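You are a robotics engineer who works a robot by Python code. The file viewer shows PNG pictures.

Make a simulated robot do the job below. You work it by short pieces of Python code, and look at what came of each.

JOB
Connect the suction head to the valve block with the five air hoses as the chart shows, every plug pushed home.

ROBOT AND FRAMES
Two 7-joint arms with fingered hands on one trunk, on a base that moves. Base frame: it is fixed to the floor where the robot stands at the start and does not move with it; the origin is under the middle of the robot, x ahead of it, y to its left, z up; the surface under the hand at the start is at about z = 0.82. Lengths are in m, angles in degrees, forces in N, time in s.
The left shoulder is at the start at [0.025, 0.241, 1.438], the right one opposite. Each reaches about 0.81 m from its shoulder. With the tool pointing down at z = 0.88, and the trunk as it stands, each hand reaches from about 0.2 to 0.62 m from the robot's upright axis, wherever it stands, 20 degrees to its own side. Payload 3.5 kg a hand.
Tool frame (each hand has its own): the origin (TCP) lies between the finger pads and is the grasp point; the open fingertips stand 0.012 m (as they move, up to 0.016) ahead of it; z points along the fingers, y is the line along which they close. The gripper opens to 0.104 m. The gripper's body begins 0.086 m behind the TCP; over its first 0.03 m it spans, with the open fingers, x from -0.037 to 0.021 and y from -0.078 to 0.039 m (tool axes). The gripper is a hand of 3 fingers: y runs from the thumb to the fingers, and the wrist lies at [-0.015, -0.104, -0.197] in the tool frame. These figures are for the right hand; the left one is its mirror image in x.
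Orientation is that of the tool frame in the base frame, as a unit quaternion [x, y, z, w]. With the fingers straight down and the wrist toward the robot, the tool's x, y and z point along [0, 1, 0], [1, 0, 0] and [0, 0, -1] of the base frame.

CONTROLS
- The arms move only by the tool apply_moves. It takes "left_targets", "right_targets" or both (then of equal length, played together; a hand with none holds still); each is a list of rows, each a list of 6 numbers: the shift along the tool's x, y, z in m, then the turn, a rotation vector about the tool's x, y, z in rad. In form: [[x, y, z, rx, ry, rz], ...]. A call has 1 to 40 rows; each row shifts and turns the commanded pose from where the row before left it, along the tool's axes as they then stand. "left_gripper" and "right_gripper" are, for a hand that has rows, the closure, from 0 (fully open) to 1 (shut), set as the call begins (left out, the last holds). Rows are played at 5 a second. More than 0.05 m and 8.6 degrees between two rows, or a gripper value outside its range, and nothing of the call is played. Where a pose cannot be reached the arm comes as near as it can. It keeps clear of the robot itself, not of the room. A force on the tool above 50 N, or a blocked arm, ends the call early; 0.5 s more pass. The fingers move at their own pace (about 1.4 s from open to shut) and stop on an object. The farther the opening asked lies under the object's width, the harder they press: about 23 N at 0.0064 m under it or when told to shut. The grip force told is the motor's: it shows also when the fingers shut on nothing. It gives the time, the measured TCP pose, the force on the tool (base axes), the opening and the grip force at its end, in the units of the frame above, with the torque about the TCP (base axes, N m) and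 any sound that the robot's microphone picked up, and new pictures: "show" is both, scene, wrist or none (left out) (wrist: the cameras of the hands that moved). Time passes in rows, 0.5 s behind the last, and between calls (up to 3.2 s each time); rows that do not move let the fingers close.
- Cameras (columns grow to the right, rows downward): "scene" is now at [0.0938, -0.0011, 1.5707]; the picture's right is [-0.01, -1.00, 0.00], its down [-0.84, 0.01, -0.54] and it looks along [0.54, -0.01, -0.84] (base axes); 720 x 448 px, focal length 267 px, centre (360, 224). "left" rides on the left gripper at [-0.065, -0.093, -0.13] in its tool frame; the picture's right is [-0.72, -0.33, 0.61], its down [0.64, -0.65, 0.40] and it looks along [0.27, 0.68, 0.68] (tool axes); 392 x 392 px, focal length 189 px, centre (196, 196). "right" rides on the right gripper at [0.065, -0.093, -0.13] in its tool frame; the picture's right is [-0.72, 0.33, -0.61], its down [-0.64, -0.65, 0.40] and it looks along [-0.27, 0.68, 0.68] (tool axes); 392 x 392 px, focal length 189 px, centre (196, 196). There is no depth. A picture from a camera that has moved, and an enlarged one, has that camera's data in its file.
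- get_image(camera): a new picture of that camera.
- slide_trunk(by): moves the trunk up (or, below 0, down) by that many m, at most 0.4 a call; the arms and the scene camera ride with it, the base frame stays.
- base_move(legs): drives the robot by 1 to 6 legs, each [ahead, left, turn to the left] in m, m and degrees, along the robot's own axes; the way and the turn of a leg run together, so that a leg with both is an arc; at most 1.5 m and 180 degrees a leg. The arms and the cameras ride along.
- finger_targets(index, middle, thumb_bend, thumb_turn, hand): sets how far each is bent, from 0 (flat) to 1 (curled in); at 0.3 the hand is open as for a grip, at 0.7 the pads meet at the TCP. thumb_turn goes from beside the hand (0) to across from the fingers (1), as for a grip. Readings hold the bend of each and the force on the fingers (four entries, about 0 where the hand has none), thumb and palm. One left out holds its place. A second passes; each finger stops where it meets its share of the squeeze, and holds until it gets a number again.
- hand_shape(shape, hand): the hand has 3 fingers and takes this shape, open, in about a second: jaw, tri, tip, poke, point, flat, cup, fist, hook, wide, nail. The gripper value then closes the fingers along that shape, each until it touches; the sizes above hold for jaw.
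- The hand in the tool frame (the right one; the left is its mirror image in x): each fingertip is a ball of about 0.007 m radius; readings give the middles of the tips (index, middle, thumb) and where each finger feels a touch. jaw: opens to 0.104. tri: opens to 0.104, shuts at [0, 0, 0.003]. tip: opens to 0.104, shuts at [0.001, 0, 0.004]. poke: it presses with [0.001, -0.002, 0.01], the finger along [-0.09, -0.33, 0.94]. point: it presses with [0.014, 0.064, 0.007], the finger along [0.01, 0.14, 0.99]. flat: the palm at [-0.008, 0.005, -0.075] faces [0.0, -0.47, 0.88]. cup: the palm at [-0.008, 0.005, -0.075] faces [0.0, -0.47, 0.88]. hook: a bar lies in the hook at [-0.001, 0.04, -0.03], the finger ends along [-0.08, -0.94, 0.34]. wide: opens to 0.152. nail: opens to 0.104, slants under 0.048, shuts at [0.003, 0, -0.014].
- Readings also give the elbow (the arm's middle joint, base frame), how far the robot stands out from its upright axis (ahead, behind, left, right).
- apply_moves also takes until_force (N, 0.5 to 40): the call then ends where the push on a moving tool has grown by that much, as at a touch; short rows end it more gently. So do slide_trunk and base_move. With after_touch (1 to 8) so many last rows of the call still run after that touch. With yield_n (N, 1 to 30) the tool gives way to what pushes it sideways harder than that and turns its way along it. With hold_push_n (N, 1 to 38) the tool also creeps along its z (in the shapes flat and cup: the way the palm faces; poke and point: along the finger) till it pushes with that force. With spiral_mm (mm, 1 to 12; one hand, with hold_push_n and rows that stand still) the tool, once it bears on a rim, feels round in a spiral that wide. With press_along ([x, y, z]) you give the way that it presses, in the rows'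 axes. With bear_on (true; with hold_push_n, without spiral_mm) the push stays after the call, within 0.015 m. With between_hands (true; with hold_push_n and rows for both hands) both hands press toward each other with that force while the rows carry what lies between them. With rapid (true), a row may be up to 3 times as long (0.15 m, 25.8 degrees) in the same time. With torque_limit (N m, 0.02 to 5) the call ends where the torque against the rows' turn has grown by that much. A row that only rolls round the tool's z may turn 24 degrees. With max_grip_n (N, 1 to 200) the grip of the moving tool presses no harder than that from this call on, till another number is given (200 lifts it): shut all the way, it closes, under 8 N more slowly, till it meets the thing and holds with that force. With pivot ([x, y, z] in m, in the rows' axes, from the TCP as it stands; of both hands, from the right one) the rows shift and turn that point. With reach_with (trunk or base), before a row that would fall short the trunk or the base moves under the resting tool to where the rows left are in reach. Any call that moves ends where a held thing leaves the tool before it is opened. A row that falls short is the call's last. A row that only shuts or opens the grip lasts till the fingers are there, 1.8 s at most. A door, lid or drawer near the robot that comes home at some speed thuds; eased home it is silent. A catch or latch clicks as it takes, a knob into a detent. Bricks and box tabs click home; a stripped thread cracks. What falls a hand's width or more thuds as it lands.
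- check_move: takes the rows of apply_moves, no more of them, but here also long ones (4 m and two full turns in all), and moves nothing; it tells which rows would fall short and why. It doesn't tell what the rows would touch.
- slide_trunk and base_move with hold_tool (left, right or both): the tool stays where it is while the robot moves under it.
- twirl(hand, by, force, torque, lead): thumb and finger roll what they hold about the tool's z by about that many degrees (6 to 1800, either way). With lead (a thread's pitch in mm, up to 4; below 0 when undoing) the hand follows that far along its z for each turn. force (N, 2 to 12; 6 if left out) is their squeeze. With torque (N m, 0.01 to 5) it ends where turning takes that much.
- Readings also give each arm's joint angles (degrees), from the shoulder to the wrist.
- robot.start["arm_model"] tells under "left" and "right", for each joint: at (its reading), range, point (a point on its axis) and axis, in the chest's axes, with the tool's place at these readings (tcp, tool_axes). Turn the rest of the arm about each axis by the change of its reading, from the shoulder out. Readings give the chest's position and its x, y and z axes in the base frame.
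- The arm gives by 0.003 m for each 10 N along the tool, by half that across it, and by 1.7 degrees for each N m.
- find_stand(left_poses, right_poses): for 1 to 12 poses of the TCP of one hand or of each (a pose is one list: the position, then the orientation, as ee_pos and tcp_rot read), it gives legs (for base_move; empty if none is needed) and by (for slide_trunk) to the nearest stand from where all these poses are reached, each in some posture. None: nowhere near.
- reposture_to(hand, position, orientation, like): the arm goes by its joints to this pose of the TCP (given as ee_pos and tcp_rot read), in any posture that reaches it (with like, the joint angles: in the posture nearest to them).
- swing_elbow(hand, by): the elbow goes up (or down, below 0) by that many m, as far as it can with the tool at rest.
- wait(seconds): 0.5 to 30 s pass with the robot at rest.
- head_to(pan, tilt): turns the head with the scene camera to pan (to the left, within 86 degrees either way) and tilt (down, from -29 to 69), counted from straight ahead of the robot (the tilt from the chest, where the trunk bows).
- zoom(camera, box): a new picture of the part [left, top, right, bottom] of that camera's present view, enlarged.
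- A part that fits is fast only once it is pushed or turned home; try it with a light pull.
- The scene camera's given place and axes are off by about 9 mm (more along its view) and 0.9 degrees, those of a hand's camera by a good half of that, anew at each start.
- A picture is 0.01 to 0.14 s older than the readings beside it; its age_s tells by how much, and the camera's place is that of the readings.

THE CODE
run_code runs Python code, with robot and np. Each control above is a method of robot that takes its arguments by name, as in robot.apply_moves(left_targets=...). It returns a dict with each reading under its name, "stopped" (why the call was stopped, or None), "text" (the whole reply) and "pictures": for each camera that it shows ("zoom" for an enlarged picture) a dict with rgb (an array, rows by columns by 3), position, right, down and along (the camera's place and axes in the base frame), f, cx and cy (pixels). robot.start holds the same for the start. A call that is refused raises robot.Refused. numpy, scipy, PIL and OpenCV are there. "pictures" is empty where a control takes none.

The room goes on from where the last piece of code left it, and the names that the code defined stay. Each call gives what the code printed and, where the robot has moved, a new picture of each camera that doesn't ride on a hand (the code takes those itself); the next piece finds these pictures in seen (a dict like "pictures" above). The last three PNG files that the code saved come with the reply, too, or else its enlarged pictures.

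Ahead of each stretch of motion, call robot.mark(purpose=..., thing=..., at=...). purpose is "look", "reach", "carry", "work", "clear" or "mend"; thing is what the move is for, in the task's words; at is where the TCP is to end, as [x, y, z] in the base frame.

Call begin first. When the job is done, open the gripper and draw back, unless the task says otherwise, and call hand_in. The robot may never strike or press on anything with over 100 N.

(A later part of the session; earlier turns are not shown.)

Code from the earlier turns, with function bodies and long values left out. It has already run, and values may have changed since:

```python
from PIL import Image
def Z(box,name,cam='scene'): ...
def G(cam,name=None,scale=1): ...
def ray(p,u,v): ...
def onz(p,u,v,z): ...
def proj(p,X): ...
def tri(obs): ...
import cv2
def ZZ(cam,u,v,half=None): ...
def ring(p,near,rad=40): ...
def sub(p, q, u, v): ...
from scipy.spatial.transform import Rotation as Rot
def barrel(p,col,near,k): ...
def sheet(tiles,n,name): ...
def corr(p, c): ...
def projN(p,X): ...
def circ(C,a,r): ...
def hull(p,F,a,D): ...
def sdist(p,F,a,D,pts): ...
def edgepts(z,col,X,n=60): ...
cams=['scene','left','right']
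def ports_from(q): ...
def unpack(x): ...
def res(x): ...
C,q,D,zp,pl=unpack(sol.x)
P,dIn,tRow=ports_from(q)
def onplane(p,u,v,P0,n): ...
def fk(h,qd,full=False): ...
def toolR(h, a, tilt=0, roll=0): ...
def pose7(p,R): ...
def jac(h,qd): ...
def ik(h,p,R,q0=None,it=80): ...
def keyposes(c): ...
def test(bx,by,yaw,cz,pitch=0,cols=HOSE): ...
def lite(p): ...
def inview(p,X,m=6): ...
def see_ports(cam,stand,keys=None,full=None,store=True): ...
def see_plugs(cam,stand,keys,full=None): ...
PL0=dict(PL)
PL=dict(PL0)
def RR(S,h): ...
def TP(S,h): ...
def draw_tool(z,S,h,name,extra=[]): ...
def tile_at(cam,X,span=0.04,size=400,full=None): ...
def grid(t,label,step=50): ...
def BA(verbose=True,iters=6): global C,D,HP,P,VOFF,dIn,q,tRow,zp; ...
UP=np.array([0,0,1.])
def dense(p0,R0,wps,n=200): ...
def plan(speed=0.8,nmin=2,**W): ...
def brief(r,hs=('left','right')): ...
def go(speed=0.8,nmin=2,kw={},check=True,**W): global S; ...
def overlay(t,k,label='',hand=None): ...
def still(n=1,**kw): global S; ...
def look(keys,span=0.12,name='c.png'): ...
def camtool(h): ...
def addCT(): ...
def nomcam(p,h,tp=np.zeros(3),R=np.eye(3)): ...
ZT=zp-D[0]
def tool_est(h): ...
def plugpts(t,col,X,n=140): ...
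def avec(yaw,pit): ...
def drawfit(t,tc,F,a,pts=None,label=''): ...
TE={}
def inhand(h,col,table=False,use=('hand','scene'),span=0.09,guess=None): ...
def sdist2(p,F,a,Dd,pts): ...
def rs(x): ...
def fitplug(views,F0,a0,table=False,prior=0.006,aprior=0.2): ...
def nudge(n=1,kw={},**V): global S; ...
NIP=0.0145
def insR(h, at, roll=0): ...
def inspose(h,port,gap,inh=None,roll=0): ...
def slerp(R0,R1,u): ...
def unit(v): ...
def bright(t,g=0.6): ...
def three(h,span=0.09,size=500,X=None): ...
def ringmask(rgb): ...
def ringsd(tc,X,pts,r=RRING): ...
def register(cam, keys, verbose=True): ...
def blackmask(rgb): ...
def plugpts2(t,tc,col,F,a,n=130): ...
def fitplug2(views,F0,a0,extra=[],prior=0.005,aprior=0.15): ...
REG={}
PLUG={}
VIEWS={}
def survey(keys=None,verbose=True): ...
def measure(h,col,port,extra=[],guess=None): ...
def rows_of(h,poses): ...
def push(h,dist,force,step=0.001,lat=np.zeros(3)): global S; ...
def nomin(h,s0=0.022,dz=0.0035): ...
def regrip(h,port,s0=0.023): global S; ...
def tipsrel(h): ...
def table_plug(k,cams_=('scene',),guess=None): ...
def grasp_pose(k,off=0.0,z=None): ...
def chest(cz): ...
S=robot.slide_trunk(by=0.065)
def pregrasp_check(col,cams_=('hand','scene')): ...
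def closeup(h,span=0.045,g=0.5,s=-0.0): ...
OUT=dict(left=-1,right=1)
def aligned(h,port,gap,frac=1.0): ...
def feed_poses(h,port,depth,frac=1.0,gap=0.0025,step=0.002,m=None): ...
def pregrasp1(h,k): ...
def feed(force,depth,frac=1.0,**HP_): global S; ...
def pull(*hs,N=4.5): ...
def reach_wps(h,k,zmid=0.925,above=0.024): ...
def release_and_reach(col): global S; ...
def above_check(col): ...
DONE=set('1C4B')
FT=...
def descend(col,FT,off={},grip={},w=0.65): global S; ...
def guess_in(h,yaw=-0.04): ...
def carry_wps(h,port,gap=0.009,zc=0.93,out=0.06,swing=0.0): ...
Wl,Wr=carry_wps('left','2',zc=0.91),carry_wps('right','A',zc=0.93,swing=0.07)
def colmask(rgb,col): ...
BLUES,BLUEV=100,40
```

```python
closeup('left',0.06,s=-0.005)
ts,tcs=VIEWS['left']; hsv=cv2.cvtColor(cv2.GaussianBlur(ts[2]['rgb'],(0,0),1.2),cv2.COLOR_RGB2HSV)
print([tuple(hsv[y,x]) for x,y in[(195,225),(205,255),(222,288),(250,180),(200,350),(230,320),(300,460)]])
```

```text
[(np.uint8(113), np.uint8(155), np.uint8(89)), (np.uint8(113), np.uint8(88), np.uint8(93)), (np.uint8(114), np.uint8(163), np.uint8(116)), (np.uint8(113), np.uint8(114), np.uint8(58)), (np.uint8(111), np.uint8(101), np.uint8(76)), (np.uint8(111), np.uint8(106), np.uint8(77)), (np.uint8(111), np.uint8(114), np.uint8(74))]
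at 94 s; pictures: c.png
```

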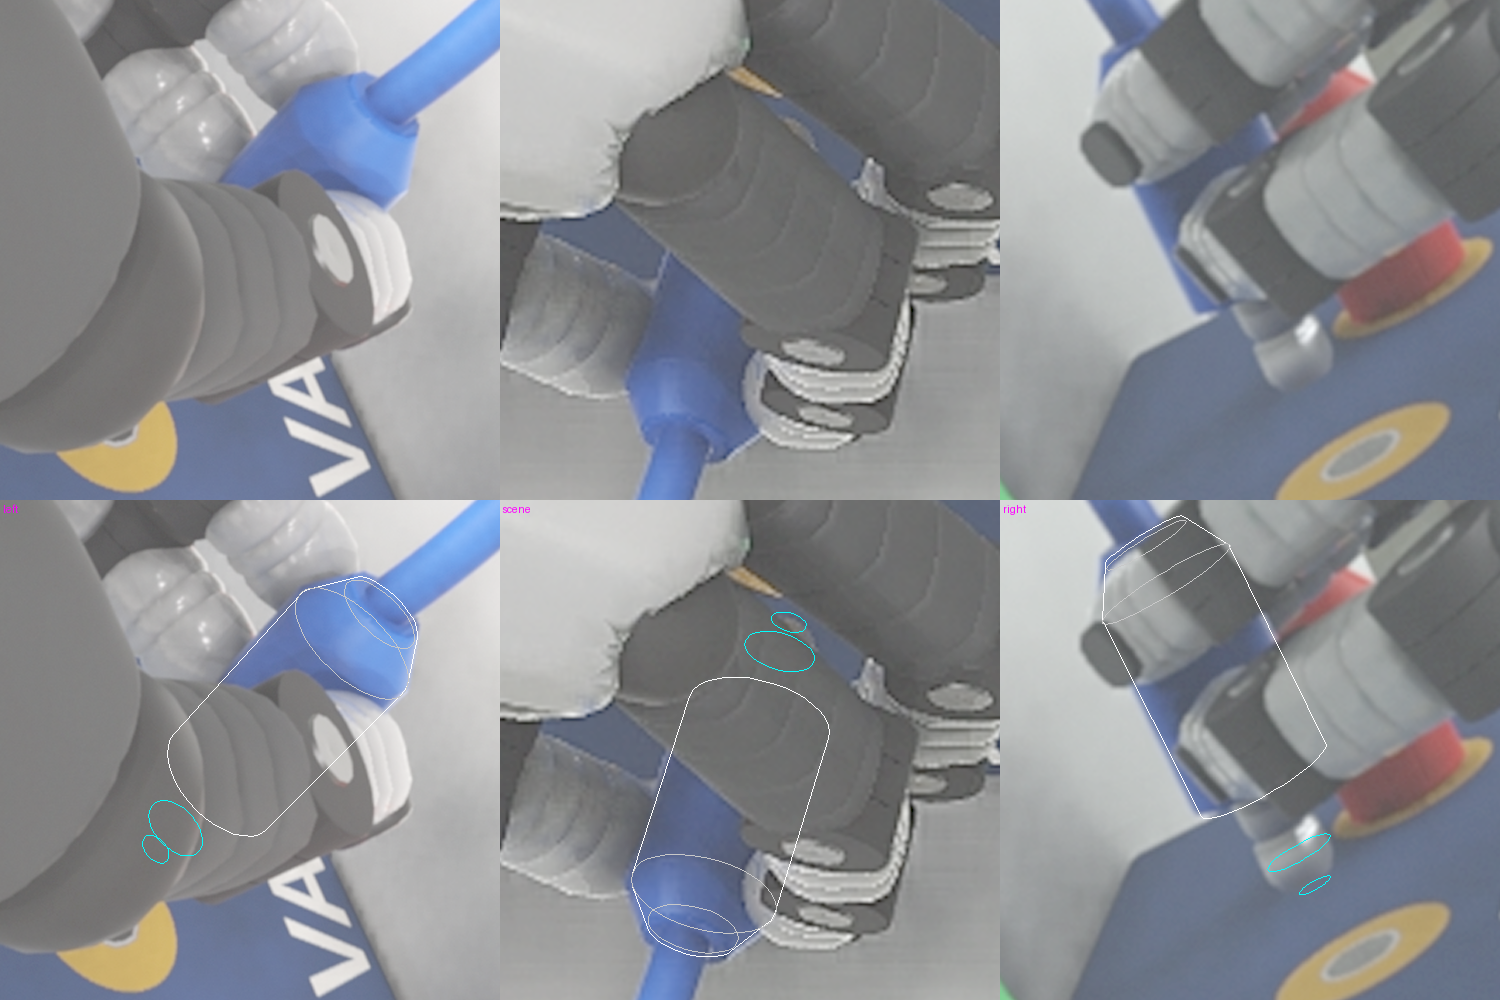

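```python
UPC=0.02
def feed_poses(h,port,depth,frac=1.0,gap=0.0025,step=0.002,m=None):
    p,R=aligned(h,port,gap,frac); n=int(np.ceil((depth+gap)/step)); p0,R0=TP(S,h),RR(S,h)
    m=m or max(2,int(np.ceil(max(np.linalg.norm(p-p0)/0.005,np.degrees(Rot.from_matrix(R@R0.T).magnitude())/3))))
    F,a=PLUG[h]; n0=F+NIP*a; nt=R0.T@(n0-p0); n1=p+R@nt; poses=[]
    for i in range(m):
        u=(i+1)/m; Ri=slerp(R0,R,u); poses.append((n0+(n1-n0)*u-Ri@nt,Ri))
    poses.append((p+0.0007*dIn,R))
    for i in range(n):
        d=(depth+gap)*(i+1)/n; ov=max(0,d-gap-0.010)
        poses.append((p+dIn*d+ov*(0.13*OUT[h]*tRow+UPC*UP),R))
    return poses,p+gap*dIn
F,a=PLUG['left']; PLUG['left']=(F-0.0006*UP,a)
robot.mark(purpose='work',thing='blue plugs into ports 2 and A',at=list(map(float,aligned('left','2',-NIP)[0])))
feed(28,0.026,0.9,left='2',right='A')
survey(keys=[k for k in P if k not in DONE],verbose=False); BLUES=120
sheet(measure('left','blue','2')+measure('right','blue','A'),3,'c.png'); tipsrel('left'); tipsrel('right')
```

```text
t 95.7 stopped: None
  left pos [0.6475, 0.2527, 0.8772] F [-2.0, -1.0, 0.2] w 0.0099 grip 16.0 ff [9.1, 5.8, 0.1, 0.0, 13.4, 0.0] q [44.0, 33.1, -29.4, 59.8, 79.8, -77.0, -94.7]
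  right pos [0.6837, -0.0413, 0.875] F [-6.1, 0.0, 1.5] w 0.0106 grip 15.7 ff [10.2, 4.1, 0.1, 0.0, 15.6, 0.1] q [47.6, 11.0, -50.7, 69.0, 58.8, -58.7, -56.8]
  NOTE ["left joints allow a turn about the tool's z of: [50.0, -150.0]", "right joints allow a turn about the tool's z of: [70.0, -50.0]"]
t 97.5 stopped: stopped in row 7 (right hand): the held thing left the tool; the commanded pose is now the measured one
  left pos [0.6539, 0.2534, 0.878] F [-1.4, -0.9, -0.1] w 0.0096 grip 23.0 ff [14.8, 8.0, 0.0, 0.1, 21.1, 0.0] q [46.0, 31.9, -29.8, 56.4, 79.5, -77.6, -96.1]
  right pos [0.6976, -0.0408, 0.8745] F [-0.1, -0.2, -0.6] w 0.0 grip 9.2 ff [0.0, 0.1, 0.0, 0.1, 0.0, 0.0] q [49.1, 9.8, -50.2, 65.1, 59.9, -58.2, -59.3]
  NOTE ["left joints allow a turn about the tool's z of: [40.0, -250.0]", "right joints allow a turn about the tool's z of: [80.0, -40.0]", 'stopped in row 7 (right hand): the held thing left the tool; the commanded pose is now the measured one']
  left depth by arm mm 12.4 force along -1.5 right 0.7 up -0.1 [-0.02, -0.03, 0.0]
  right depth by arm mm 15.3 force along -0.1 right 0.2 up -0.6 [0.03, 0.02, 0.02]
left nipple to port mm: along 9.9 right -0.2 up -0.6 | axis deg right 1.3 up -2.9 | tips s [24.8253  8.3434 19.9904] rad [12.287  13.2985 13.9241] off [ 0.5  0.1  0.3 -0.4  0.1 -0.2] sd [ 0.3  0.3  0.3 12.  12.3]
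right nipple to port mm: along 15.2 right 2.0 up -1.2 | axis deg right -0.6 up -0.4 | tips s [25.5174  9.5605 22.3783] rad [7.7304 7.3809 5.9716] off [0. 0. 0. 0. 0. 0.] sd [  5.   5.   5. 150. 150.]
  tips right [ 12.2102  11.9171 -13.1307] up [1.3559 5.9019 4.6032]
  tips right [-7.7038 -5.4103  5.237 ] up [-0.6356  5.0206  2.8686]
at 98 s; pictures: scene, c.png
```

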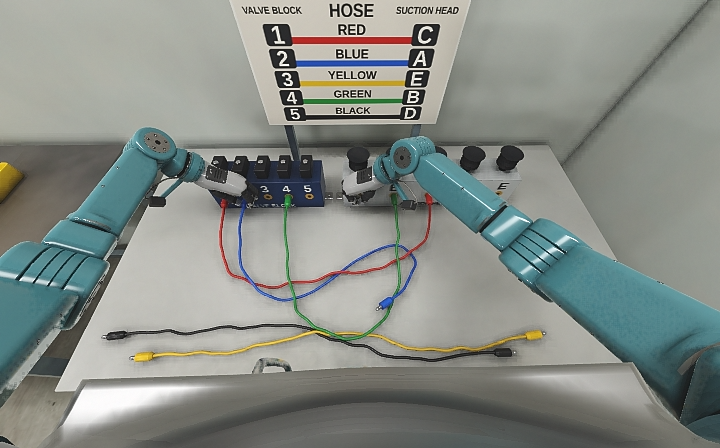

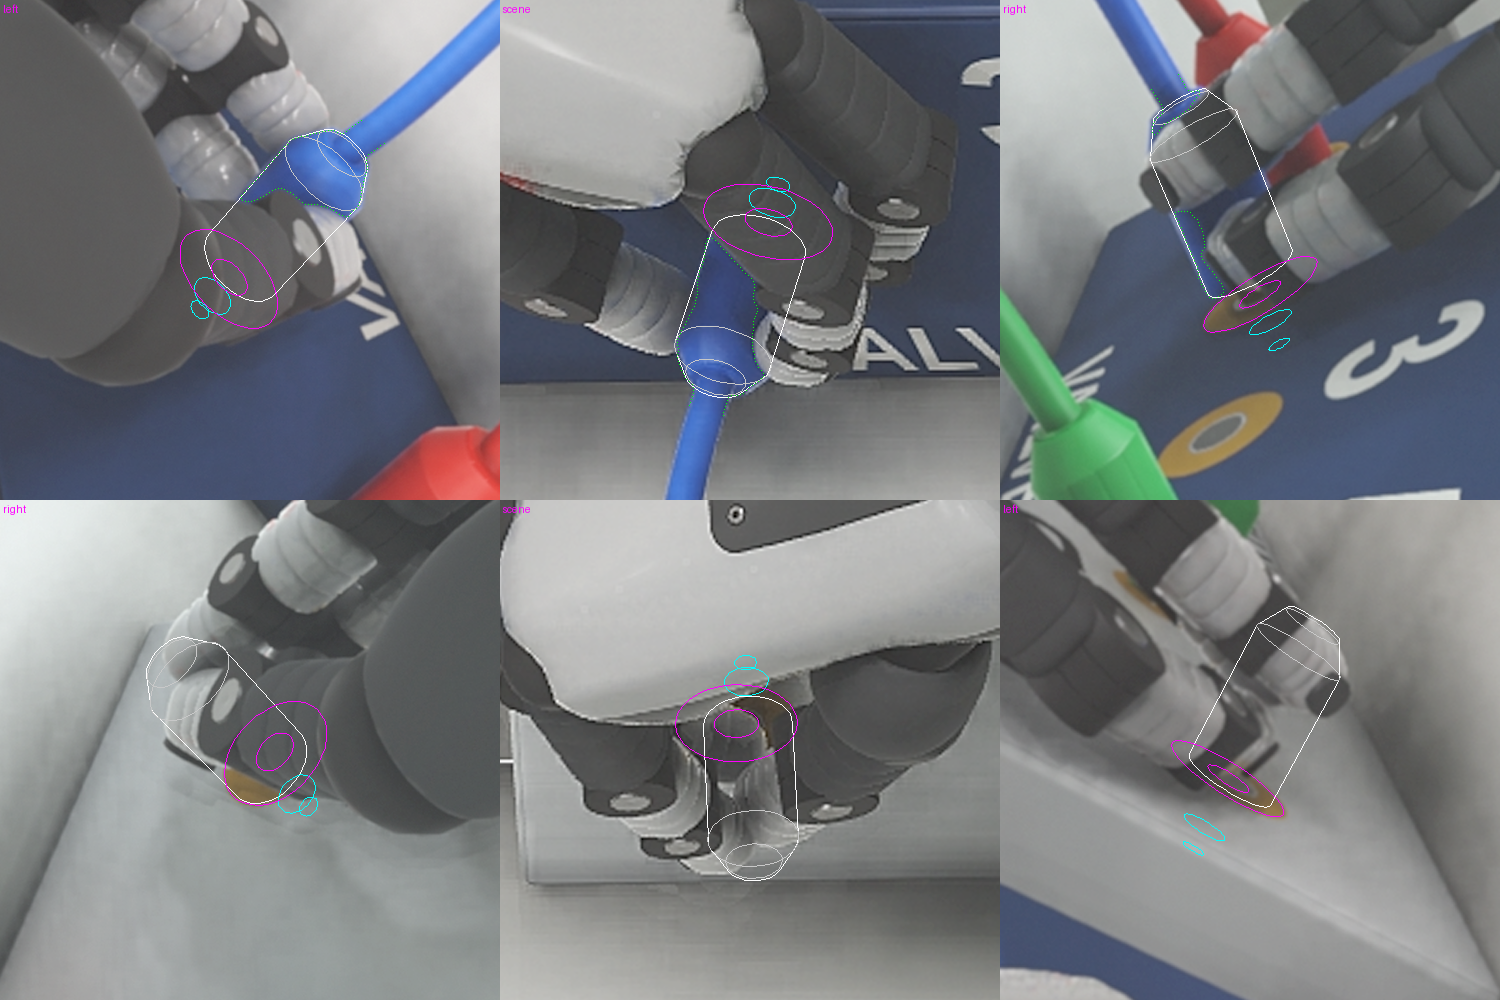

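```python
def home(*hs,dist=0.016,force=28):
    global S
    n=int(np.ceil(dist/0.002)); rows={}; p0={h:TP(S,h) for h in hs}
    for h in hs:
        R=RR(S,h); lead=max(0,0.010-(PLUG[h][0]+NIP*PLUG[h][1]-P[PORT[h]])@dIn); d=[(dist+lead)*(i+1)/n for i in range(n)]
        rows[h+'_targets']=rows_of(h,[(p0[h]+dIn*x+max(0,x-lead)*(0.13*OUT[h]*tRow+UPC*UP),R) for x in d])
    S=robot.apply_moves(**rows,until_force=force,max_grip_n=200); brief(S,hs)
    for h in hs:
        f=np.array(S[h+'_wrist_force']); print(' ',h,'moved %.1f'%((TP(S,h)-p0[h])@dIn*1000),'force along %.1f right %.1f up %.1f'%(f@dIn,f@tRow,f[2]),S[h+'_moment'])
PORT=dict(left='2',right='A')
robot.mark(purpose='work',thing='blue plug into valve port 2',at=list(map(float,TP(S,'left')+0.005*dIn)))
home('left',dist=0.015)
survey(keys=[k for k in P if k not in DONE],verbose=False)
sheet(measure('left','blue','2'),3,'c.png'); tipsrel('left')
zz=Z([300,225,480,350],'a.png')
```

```text
t 99.7 stopped: None
  left pos [0.6625, 0.2542, 0.877] F [-17.2, -7.7, 2.5] w 0.0094 grip 23.5 ff [16.4, 16.6, 0.1, 0.1, 19.4, 0.0] q [49.4, 29.7, -30.4, 49.8, 79.3, -78.5, -99.2]
  NOTE ["left joints allow a turn about the tool's z of: [20.0, -230.0]", 'heard: snap']
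  left moved 8.6 force along -18.1 right 5.3 up 2.5 [-0.04, 0.09, -0.1]
left nipple to port mm: along 14.4 right 0.4 up -0.6 | axis deg right 0.8 up -1.7 | tips s [22.8598  6.2133 19.8167] rad [13.0426 12.9983 13.1372] off [ 0.5  0.   0.4 -0.5  0.  -0.3] sd [ 0.2  0.2  0.2 10.3 11.1]
  tips right [ 12.9195  11.1864 -12.4626] up [1.783  6.6195 4.1446]
at 118 s; pictures: scene, c.png, a.png
```

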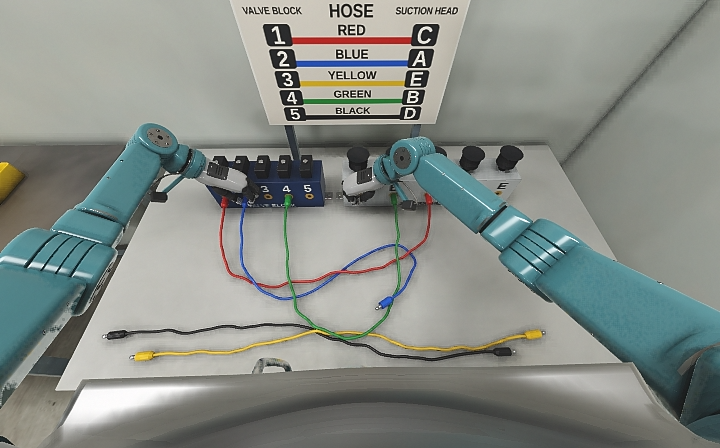

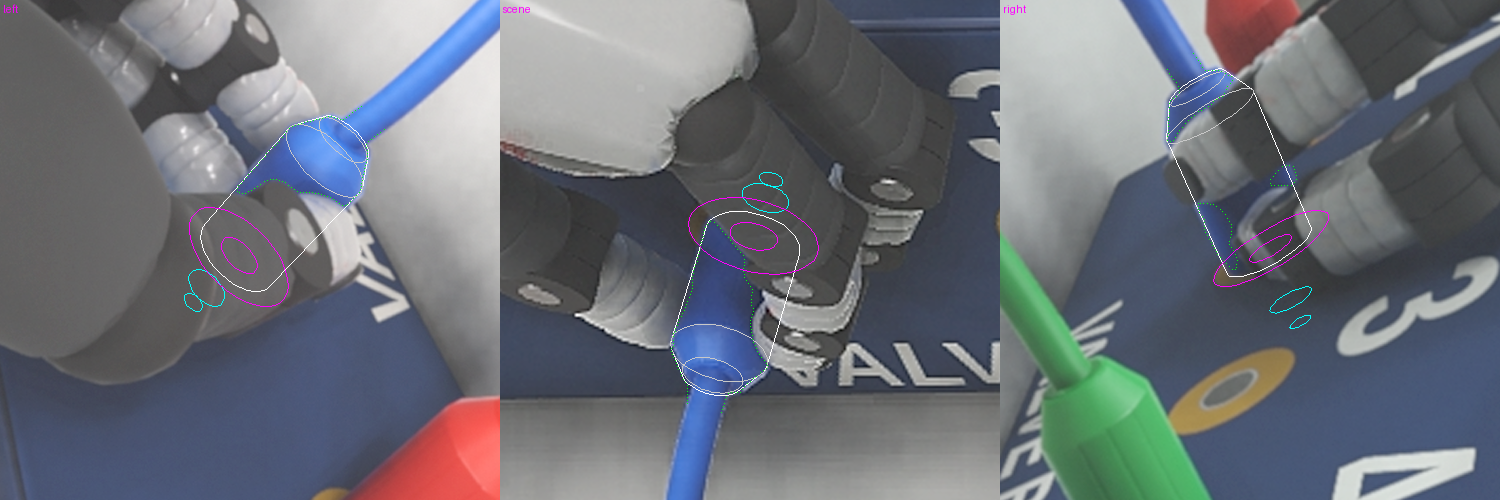

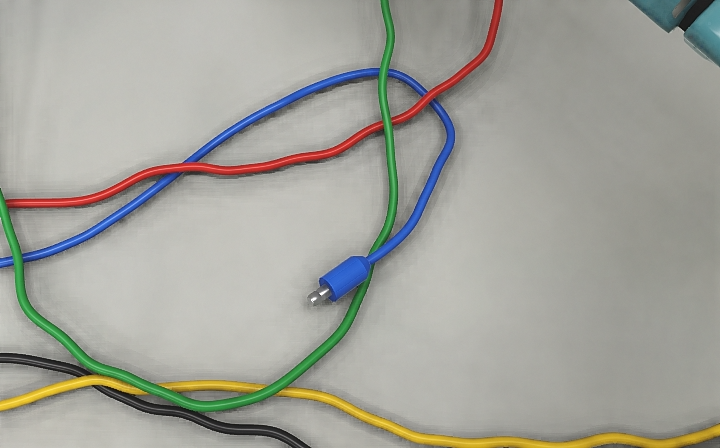

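```python
robot.mark(purpose='work',thing='light pull on the blue plug in port 2',at=list(map(float,TP(S,'left')-0.006*dIn)))
UPC=0.1; pull('left'); UPC=0.02
survey(keys=['3','5','A','D','E'],verbose=False)
tl=measure('left','blue','2')
BLUES=100
zz=robot.zoom(camera='scene',box=[300,225,480,350])['pictures']['zoom']; zc=corr(zz,REG['scene'])
Fb=onz(zc,328,290,zp); Bb=onz(zc,368,262,zp+0.003); print(Fb,Bb,np.degrees(np.arctan2(*(Fb-Bb)[[1,0]])))
hp=np.array([onz(zc,u,v,zp) for u,v in[(372,259),(395,243),(412,223),(425,195),(442,165),(451,135)]]); print(hp,np.degrees(np.arctan2(*(hp[:-1]-hp[1:]).T[[1,0]])))
for cam in cams:
    full=G(cam); print(cam,inview(corr(full,C[cam]),Bb))
    if inview(corr(full,C[cam]),Bb): tl.append(Image.fromarray(tile_at(cam,Bb,0.16,500,full)['rgb']))
sheet(tl,3,'c.png')
def hv(d): return np.array([np.cos(np.radians(d)),np.sin(np.radians(d)),0])
def turnpath(h,p_end,dyaw,R_end,z=0.93):
    p0,R0=TP(S,h),RR(S,h); Rz=lambda d: Rot.from_euler('z',d,degrees=True).as_matrix()
    Rpre=Rz(-dyaw)@R_end; W=[(p0-0.05*dIn+0.04*UP,R0)]
    for u in(0.33,0.66,1.0):
        p=W[0][0]+(p_end-W[0][0])*u; p[2]=z if u<1 else p_end[2]+0.03; W.append((p,Rz(dyaw*u)@slerp(R0,Rpre,u)))
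    return W+[(p_end,R_end)]
for hd in(150,165,210):
    for tilt in(0,12):
        W=turnpath('right',np.array([*hp[1][:2],0.836]),hd-360-5,toolR('right',hv(hd),tilt))
        rows,_=plan(1.0,right=W); print(hd,tilt,len(rows['right_targets']),robot.check_move(**rows)['text'][:400])
```

```text
t 119.9 stopped: None
  left pos [0.6592, 0.2546, 0.8774] F [5.3, -1.5, 1.7] w 0.0096 grip 22.7 ff [14.9, 7.0, 0.0, 0.0, 19.9, 0.0] q [46.8, 31.3, -29.6, 54.8, 79.3, -77.3, -97.1]
  NOTE ["left joints allow a turn about the tool's z of: [40.0, -250.0]"]
  left pull N 5.0
left nipple to port mm: along 13.9 right 0.6 up -0.5 | axis deg right 1.4 up -0.3 | tips s [25.1857  7.9632 20.1123] rad [10.7335 12.6651 14.4463] off [ 0.3  0.2  0.4 -0.3  0.1 -0.4] sd [ 0.3  0.3  0.3 11.2 13. ]
[ 0.4442 -0.1199  0.8286] [ 0.4638 -0.1437  0.8316] 129.47272408117155
[[ 0.467  -0.1464  0.8286]
 [ 0.4791 -0.1607  0.8286]
 [ 0.4937 -0.1713  0.8286]
 [ 0.5139 -0.1794  0.8286]
 [ 0.5365 -0.1905  0.8286]
 [ 0.5593 -0.1966  0.8286]] [130.3393 144.0007 158.0168 153.8735 165.1717]
scene (np.float64(392.2688720749359), np.float64(298.06069950878543))
left None
right None
150 0 31 right hand would fall short: row 23, 24, 25, 26, 27, 28, 29 (row 23: joint 6, 7 at its end (1 is at the shoulder); short by 0.004 m and 3.0 degrees; another posture of the arm reaches the last pose; with reach_with the robot looks for a place from which the rows are in reach)
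right fingertips at the last pose, as now bent (base frame): [[0.48, -0.165, 0.833], [0.468, -0.155, 0.834], [0.477, -0.157
150 12 31 right hand would fall short: row 25, 26, 27, 28, 29 (row 25: joint 6, 7 at its end (1 is at the shoulder); short by 0.011 m and 8.0 degrees; another posture of the arm reaches the last pose; with reach_with the robot looks for a place from which the rows are in reach)
right fingertips at the last pose, as now bent (base frame): [[0.479, -0.165, 0.833], [0.468, -0.156, 0.837], [0.477, -0.158, 0.836
165 0 29 right hand would fall short: row 23, 24, 25, 26, 27 (row 23: joint 6, 7 at its end (1 is at the shoulder); short by 0.011 m and 7.0 degrees; another posture of the arm reaches the last pose; with reach_with the robot looks for a place from which the rows are in reach)
right fingertips at the last pose, as now bent (base frame): [[0.481, -0.165, 0.833], [0.467, -0.158, 0.834], [0.477, -0.158, 0.835
165 12 29 right hand would fall short: row 24, 25, 26, 27 (row 24: joint 6, 7 at its end (1 is at the shoulder); short by 0.006 m and 4.0 degrees; another posture of the arm reaches the last pose; with reach_with the robot looks for a place from which the rows are in reach)
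right fingertips at the last pose, as now bent (base frame): [[0.48, -0.165, 0.832], [0.467, -0.158, 0.836], [0.476, -0.158, 0.835]]
210 0 24 every row is in reach
right fingertips at the last pose, as now bent (base frame): [[0.484, -0.161, 0.833], [0.469, -0.166, 0.834], [0.475, -0.159, 0.835]]
210 12 23 every row is in reach
right fingertips at the last pose, as now bent (base frame): [[0.482, -0.161, 0.832], [0.468, -0.166, 0.836], [0.475, -0.159, 0.835]]
at 142 s; pictures: scene, c.png
```

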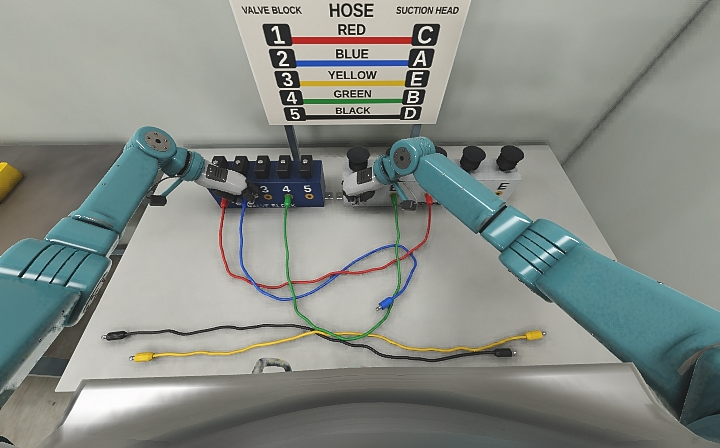

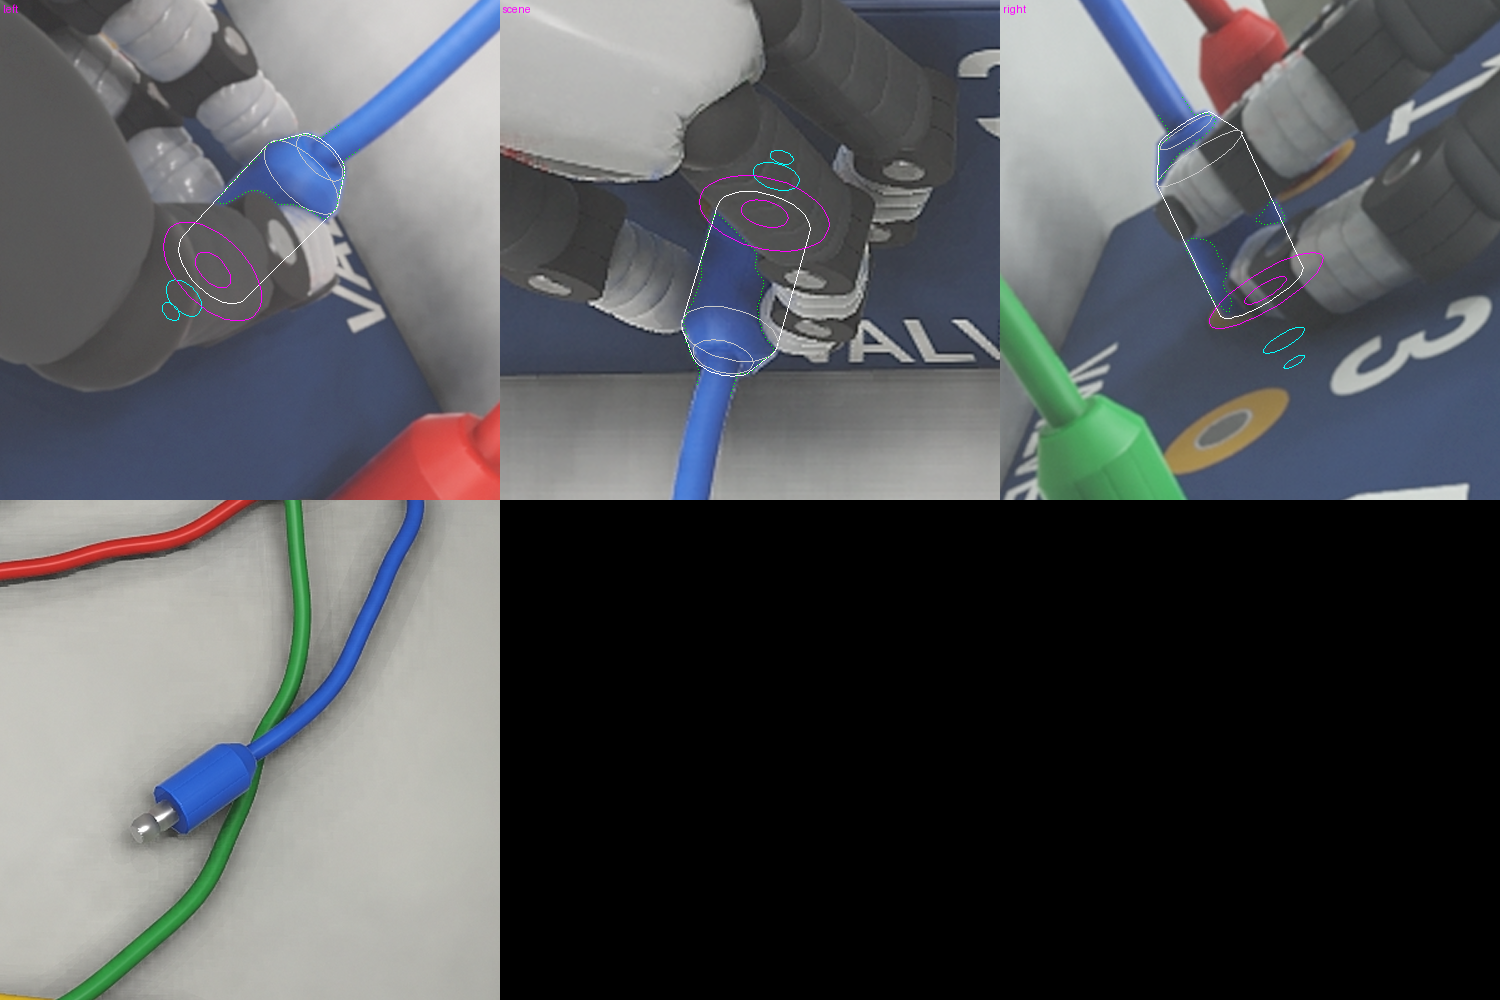

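```python
DONE.add('2')
tl=table_plug('blueR',('scene',),guess=(np.array([*Fb[:2],zp]),hv(129.5))); sheet(tl,1,'b.png')
F,a=PL['blueR']; Rv=toolR('left',a,0); gv=F-0.013*a+0.003*Rv[:,1]; gv[2]=ZT+0.0122
p0,R0=TP(S,'right'),RR(S,'right')
W=[(p0-0.04*dIn+0.035*UP,R0),(gv+0.3*(p0-gv)+0.05*UP,slerp(R0,Rv,0.8)),(gv+0.024*UP,Rv)]
rows,_=plan(0.8,right=W); print(robot.check_move(**rows)['text'][:200])
Rz=lambda d: Rot.from_euler('z',d,degrees=True).as_matrix()
W2=W+[(gv,Rv),(gv+0.025*UP,Rv),(np.array([0.448,-0.231,0.86]),Rz(62)@Rv),(np.array([0.508,-0.30,0.852]),Rz(125)@Rv),(np.array([0.508,-0.30,0.833]),Rz(125)@Rv)]
rows,_=plan(1.0,right=W2); print(len(rows['right_targets']),robot.check_move(**rows)['text'][:300])
```

```text
blueR F [ 0.4422 -0.1193  0.8286] yaw 130.8 moved [-274.1483  493.7633   -0.0442]
every row is in reach
right fingertips at the last pose, as now bent (base frame): [[0.451, -0.12, 0.854], [0.458, -0.133, 0.855], [0.45, -0.128, 0.856]]
28 every row is in reach
right fingertips at the last pose, as now bent (base frame): [[0.501, -0.303, 0.83], [0.507, -0.289, 0.831], [0.508, -0.299, 0.832]]
at 147 s; pictures: scene, b.png
```

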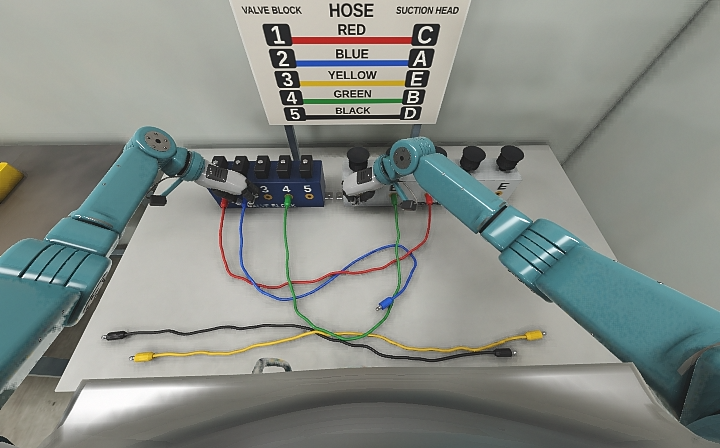

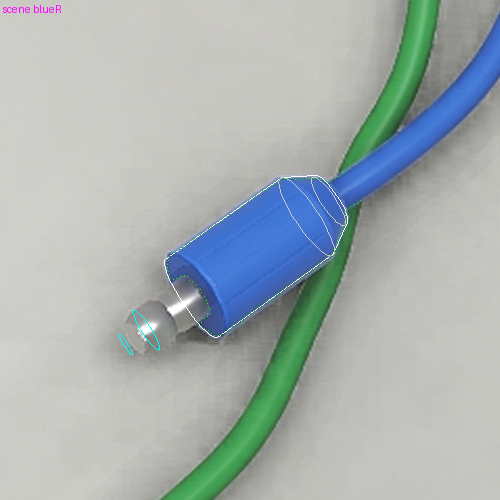

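```python
Rv=toolR('left',a,0,5); gv=F-0.012*a+0.002*np.cross(-UP,a); gv[2]=ZT+0.0132
W=[(p0-0.04*dIn+0.035*UP,R0),(gv+0.3*(p0-gv)+0.05*UP,slerp(R0,Rv,0.8)),(gv+0.024*UP,Rv)]
robot.mark(purpose='mend',thing='fallen blue plug',at=list(map(float,gv)))
rows,_=plan(0.8,right=W); rows['left_targets']=[[0]*6]*len(rows['right_targets'])
S=robot.apply_moves(**rows,left_gripper=0.76,right_gripper=0.77); brief(S); print((TP(S,'right')-W[-1][0])*1000)
for h in('left','right'): TE[h]=tool_est(h)
tp,R=TE['right']; t=nomcam(tile_at('right',F-0.012*a,0.09,500),'right',tp,R); tc=corr(t,C['right']); pts,kk=plugpts2(t,tc,'blue',F,a)
F2,a2,sd=fitplug([(tc,pts,kk)],F,a,table=True,prior=0.003,aprior=0.05); print((F2-F)*1000,np.degrees(np.cross(a,a2)[2]))
drawfit(bright(t,0.8),tc,F2,a2,pts).save('c.png')
```

```text
t 151.2 stopped: None
  left pos [0.6578, 0.2542, 0.8775] F [0.1, 0.0, 0.5] w 0.027 grip 0.0 ff [0.0, 0.0, 0.0, 0.0, 0.0, 0.0] q [46.8, 31.2, -29.6, 54.6, 79.3, -77.4, -97.3]
  right pos [0.4493, -0.1253, 0.8586] F [1.3, 0.3, -0.1] w 0.0221 grip 0.1 ff [0.0, 0.0, 0.0, 0.0, 0.0, 0.0] q [4.7, 24.3, -49.1, 128.4, 4.1, -79.5, 23.6]
  NOTE ["left joints allow a turn about the tool's z of: [30.0, -240.0]", "right joints allow a turn about the tool's z of: [30.0, -240.0]"]
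[-2.2548  1.8232  0.8899]
[2.7841 1.3121 0.0558] -3.1198214866445615
at 151 s; pictures: scene, c.png
```

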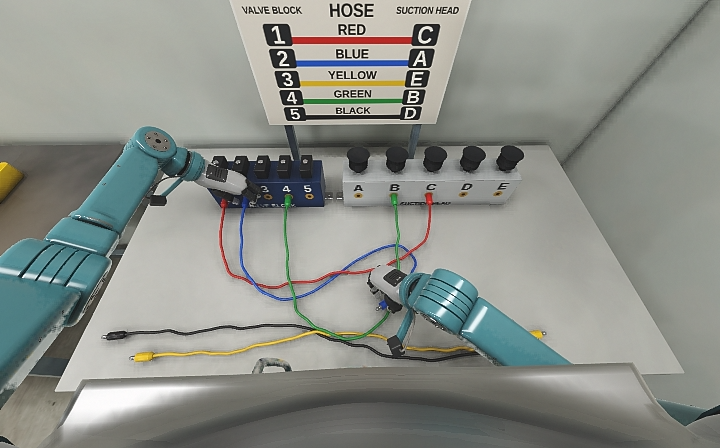

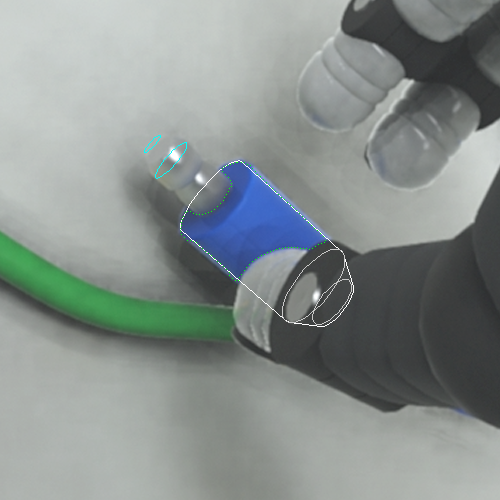

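```python
g=gv+(TP(S,'right')-tp)+np.array([-0.0003,0,0.001])
go(right=[(g+0.012*UP,Rv),(g,Rv)],speed=0.2,kw=dict(until_force=5),check=False)
still(1,right_gripper=1.0,max_grip_n=12); print(S['right_fingertips'])
look([('right',None)],0.09)
```

```text
t 152.7 stopped: None
  right pos [0.4523, -0.1276, 0.8354] F [0.6, -0.7, -0.3] w 0.0221 grip 0.1 ff [0.0, 0.0, 0.0, 0.1, 0.0, 0.0] q [3.6, 25.1, -49.1, 124.2, 3.7, -74.2, 23.4]
  NOTE ["right joints allow a turn about the tool's z of: [40.0, -240.0]"]
  err right [ 1.2245 -0.1244  0.8624] deg [0.1136 0.0589 0.1475]
t 153.8 stopped: None
  right pos [0.4513, -0.1277, 0.8345] F [-0.4, 0.4, 2.4] w 0.0077 grip 12.4 ff [7.5, 5.0, 0.0, 0.0, 11.6, 0.0] q [3.6, 25.0, -49.1, 124.2, 3.6, -74.2, 23.4]
  NOTE ["right joints allow a turn about the tool's z of: [40.0, -240.0]"]
[[0.0052, 0.0121, 0.0044], [-0.0108, 0.0135, 0.0046], [-0.0002, -0.014, 0.0039]]
at 154 s; pictures: scene, c.png
```

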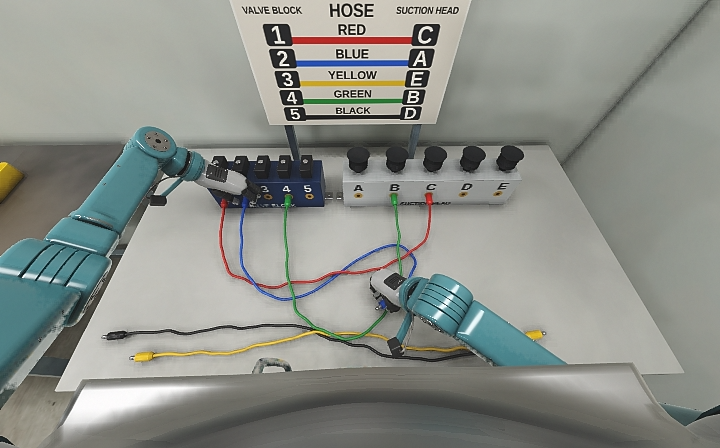

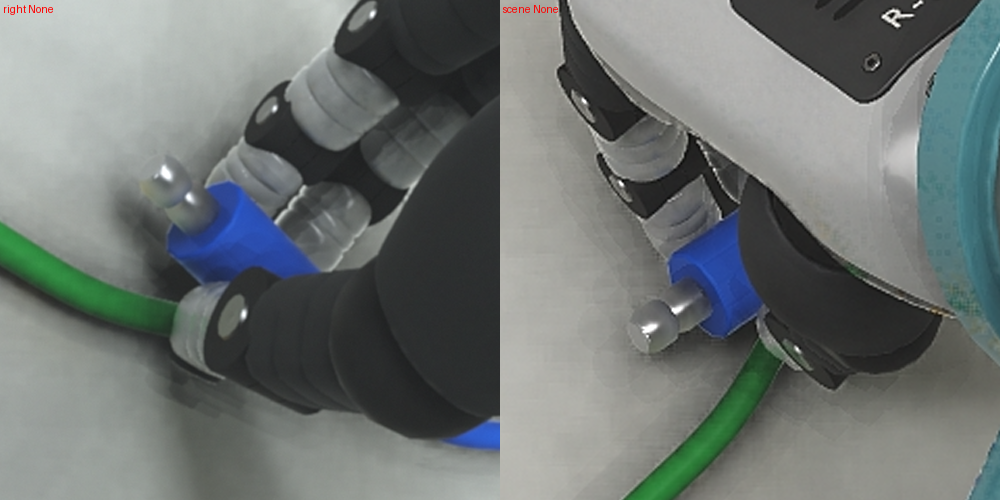

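```python
p0,R0=TP(S,'right'),RR(S,'right'); Rf=Rz(125)@toolR('left',a,0,0)
pe=np.array([0.508,-0.298,0.836])
robot.mark(purpose='mend',thing='fallen blue plug',at=list(map(float,pe)))
go(right=[(p0+0.025*UP,R0),(np.array([0.450,-0.229,0.862]),slerp(R0,Rf,0.5)),(pe+0.017*UP,Rf),(pe,Rf)],speed=0.8)
if S['stopped'] is None: still(1,right_gripper=0.72)
look([('right',None)],0.12)
```

```text
t 158.9 stopped: None
  right pos [0.5083, -0.2981, 0.8372] F [-0.3, 0.1, 0.2] w 0.0073 grip 12.3 ff [8.6, 4.4, 0.0, 0.0, 13.3, 0.1] q [42.0, 42.3, -61.8, 89.5, 86.3, -97.1, -117.6]
  NOTE ["right joints allow a turn about the tool's z of: [230.0, -130.0]"]
  err right [ 0.3 -0.1  1.2] deg [-0.4822  0.0602  0.1011]
t 160.6 stopped: None
  right pos [0.5084, -0.2981, 0.8374] F [-0.2, 0.2, 0.6] w 0.0306 grip 0.1 ff [0.0, 0.0, 0.0, 0.1, 0.0, 0.0] q [42.0, 42.3, -61.8, 89.5, 86.3, -97.1, -117.6]
  NOTE ["right joints allow a turn about the tool's z of: [230.0, -130.0]"]
at 161 s; pictures: scene, c.png
```

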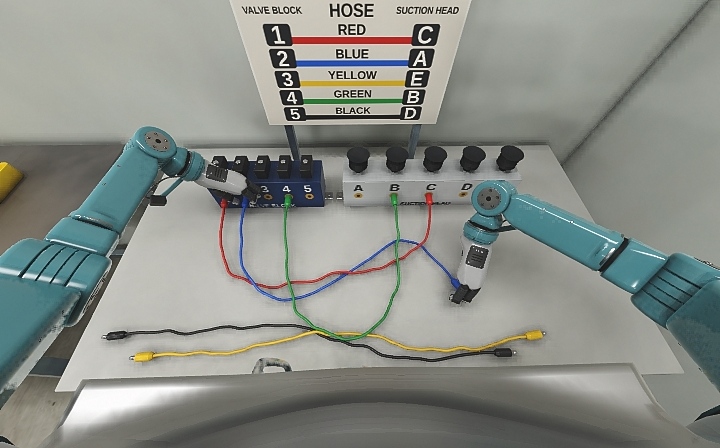

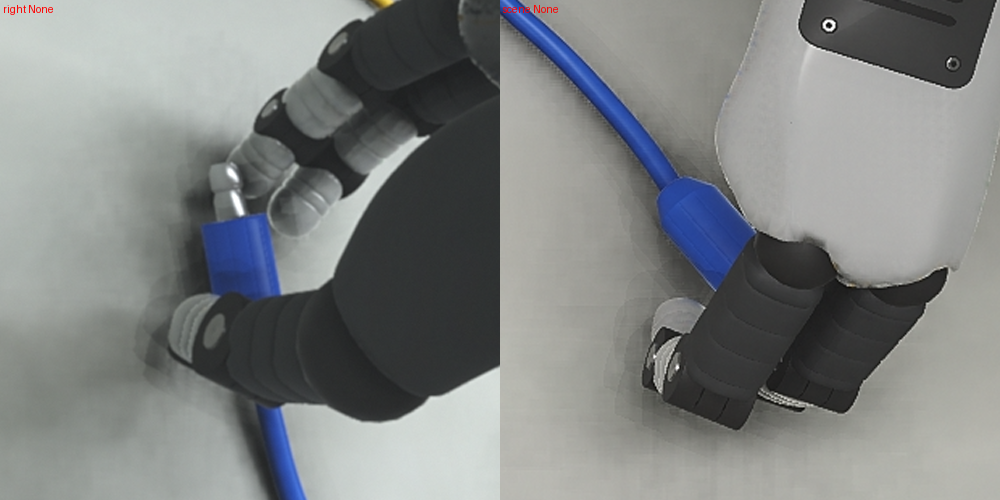

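```python
for h in('left','right'): TE[h]=tool_est(h)
t=tile_at('scene',TP(S,'right'),0.12,500); tc=corr(t,REG['scene']); B=onz(tc,172,187,zp); A_=onz(tc,232,262,zp); a0=unit(A_-B); print(B,np.degrees(np.arctan2(a0[1],a0[0])))
tl=table_plug('blueR',('scene','right'),guess=(B+0.0315*a0,a0)); sheet(tl,2,'b.png')
g,Rg=grasp_pose('blueR',0,ZT+0.0125+0.026); p0,R0=TP(S,'right'),RR(S,'right')
hd=np.degrees(np.arctan2(*PL['blueR'][1][[1,0]])); dy=(hd-90+360)-345.8; print(hd,dy)
Rpre=Rz(-dy)@Rg
W=[(p0+0.028*UP,R0)]+[(p0+(g-p0)*u+UP*(0.04-0.026*u),Rz(dy*u)@slerp(R0,Rpre,u)) for u in(0.33,0.66)]+[(g,Rg)]
rows,ps=plan(0.95,right=W); print(len(rows['right_targets']),robot.check_move(**rows)['text'][:300])
```

```text
[ 0.5263 -0.2836  0.8286] -143.55061717645285
blueR F [ 0.4987 -0.2987  0.8291] yaw -153.7 moved [  56.4525 -179.3566    0.4564]
-153.7287411327244 -229.5287411327244
33 every row is in reach
right fingertips at the last pose, as now bent (base frame): [[0.531, -0.308, 0.853], [0.516, -0.315, 0.857], [0.506, -0.27, 0.856]]
at 161 s; pictures: scene, b.png
```

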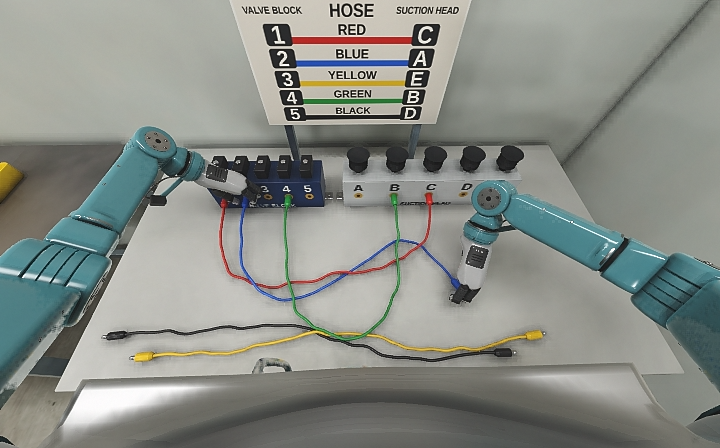

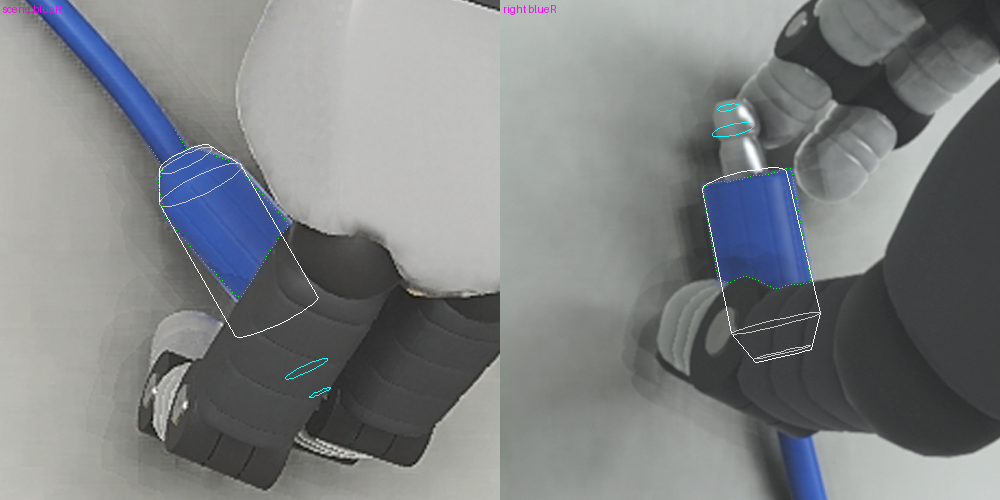

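```python
def free_plug(k,cams_,guess=None,col=None):
    F,a=guess or PL[k]; ts=[]
    for cam in cams_:
        full=G(cam)
        if inview(corr(full,C[cam]),F-0.016*a,8) is None: continue
        t=tile_at(cam,F-0.012*a,0.09,500,full); ts.append(nomcam(t,cam,*TE[cam]) if cam!='scene' else t)
    tcs=[corr(t,REG[t['cam']] if t['cam']=='scene' else C[t['cam']]) for t in ts]
    for it in range(2):
        views=[(tc,)+plugpts2(t,tc,k[:-1],F,a) for t,tc in zip(ts,tcs)]
        F,a,off,sd=fitplug2(views,F,a,aprior=0.25)
    print(k,'F',F,'rear z %.4f'%(F-0.026*a)[2],'yaw %.1f pitch %.1f'%(np.degrees(np.arctan2(a[1],a[0])),np.degrees(np.arcsin(a[2]))),off.ravel().round(1),(sd*1000).round(1))
    return F,a,[drawfit(bright(t,0.8),tc,F,a,v[1],t['cam']+' '+k) for t,tc,v in zip(ts,tcs,views)]
F,a,tl=free_plug('blueR',('scene','right','left')); sheet(tl,3,'b.png')
```

```text
blueR F [ 0.5005 -0.3014  0.8332] rear z 0.8278 yaw -146.3 pitch 12.1 [-0.1 -0.2 -0.2 -0.2 -0.1 -0. ] [ 0.2  0.3  0.3 10.8 10.5]
at 161 s; pictures: b.png
```

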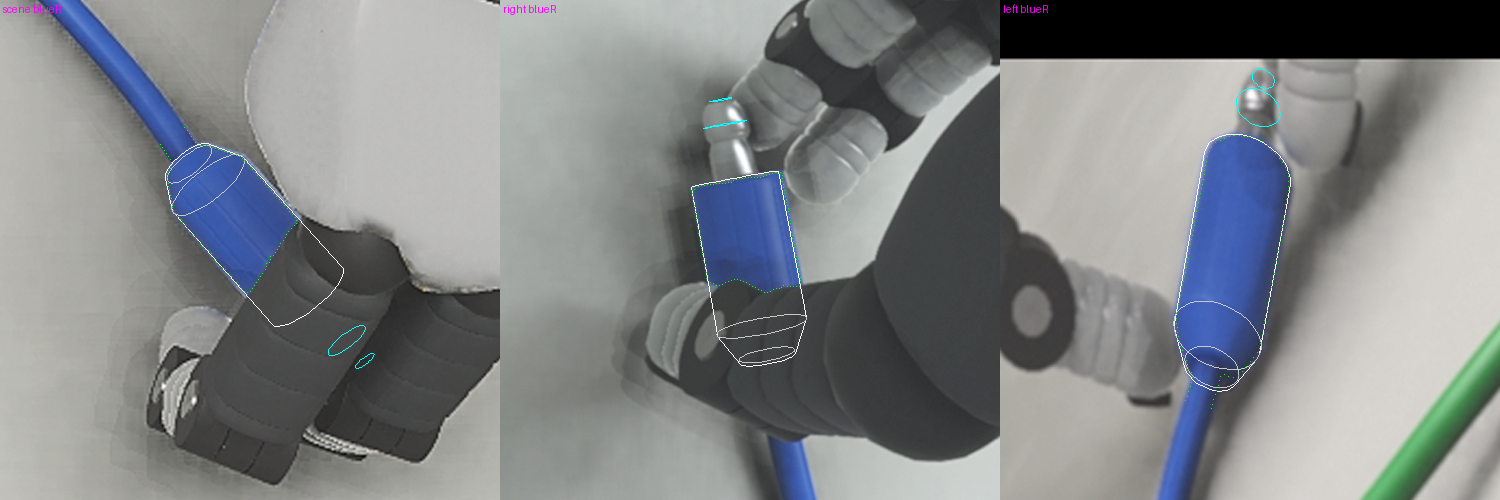

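```python
PL['blueR']=(F,a)
robot.mark(purpose='mend',thing='blue plug, new grip',at=list(map(float,g)))
go(right=[(p0+0.032*UP,R0),(p0+0.045*UP+np.array([0.003,0,0]),Rz(-100)@R0)],speed=0.95)
for h in('left','right'): TE[h]=tool_est(h)
tl=[Image.fromarray(tile_at('scene',F-0.015*a,0.2,500)['rgb'])]
F,a,t2=free_plug('blueR',('scene','right','left')); sheet(tl+t2,2,'b.png')
```

```text
t 164.2 stopped: None
  right pos [0.5118, -0.2993, 0.8825] F [-0.8, 0.8, 0.5] w 0.0297 grip 0.0 ff [0.0, 0.0, 0.0, 0.0, 0.1, 0.0] q [12.6, 70.0, -43.0, 123.4, 64.2, -39.2, -16.0]
  NOTE ["right joints allow a turn about the tool's z of: [130.0, -220.0]"]
  err right [ 0.4 -1.2  0.1] deg [ 0.201   0.0472 -0.0184]
blueR F [ 0.5006 -0.3014  0.8332] rear z 0.8279 yaw -146.0 pitch 11.7 [-0.2 -0.2 -0.4  0.1 -0.2  0. ] [ 0.2  0.3  0.3  8.4 11.9]
at 164 s; pictures: scene, b.png
```

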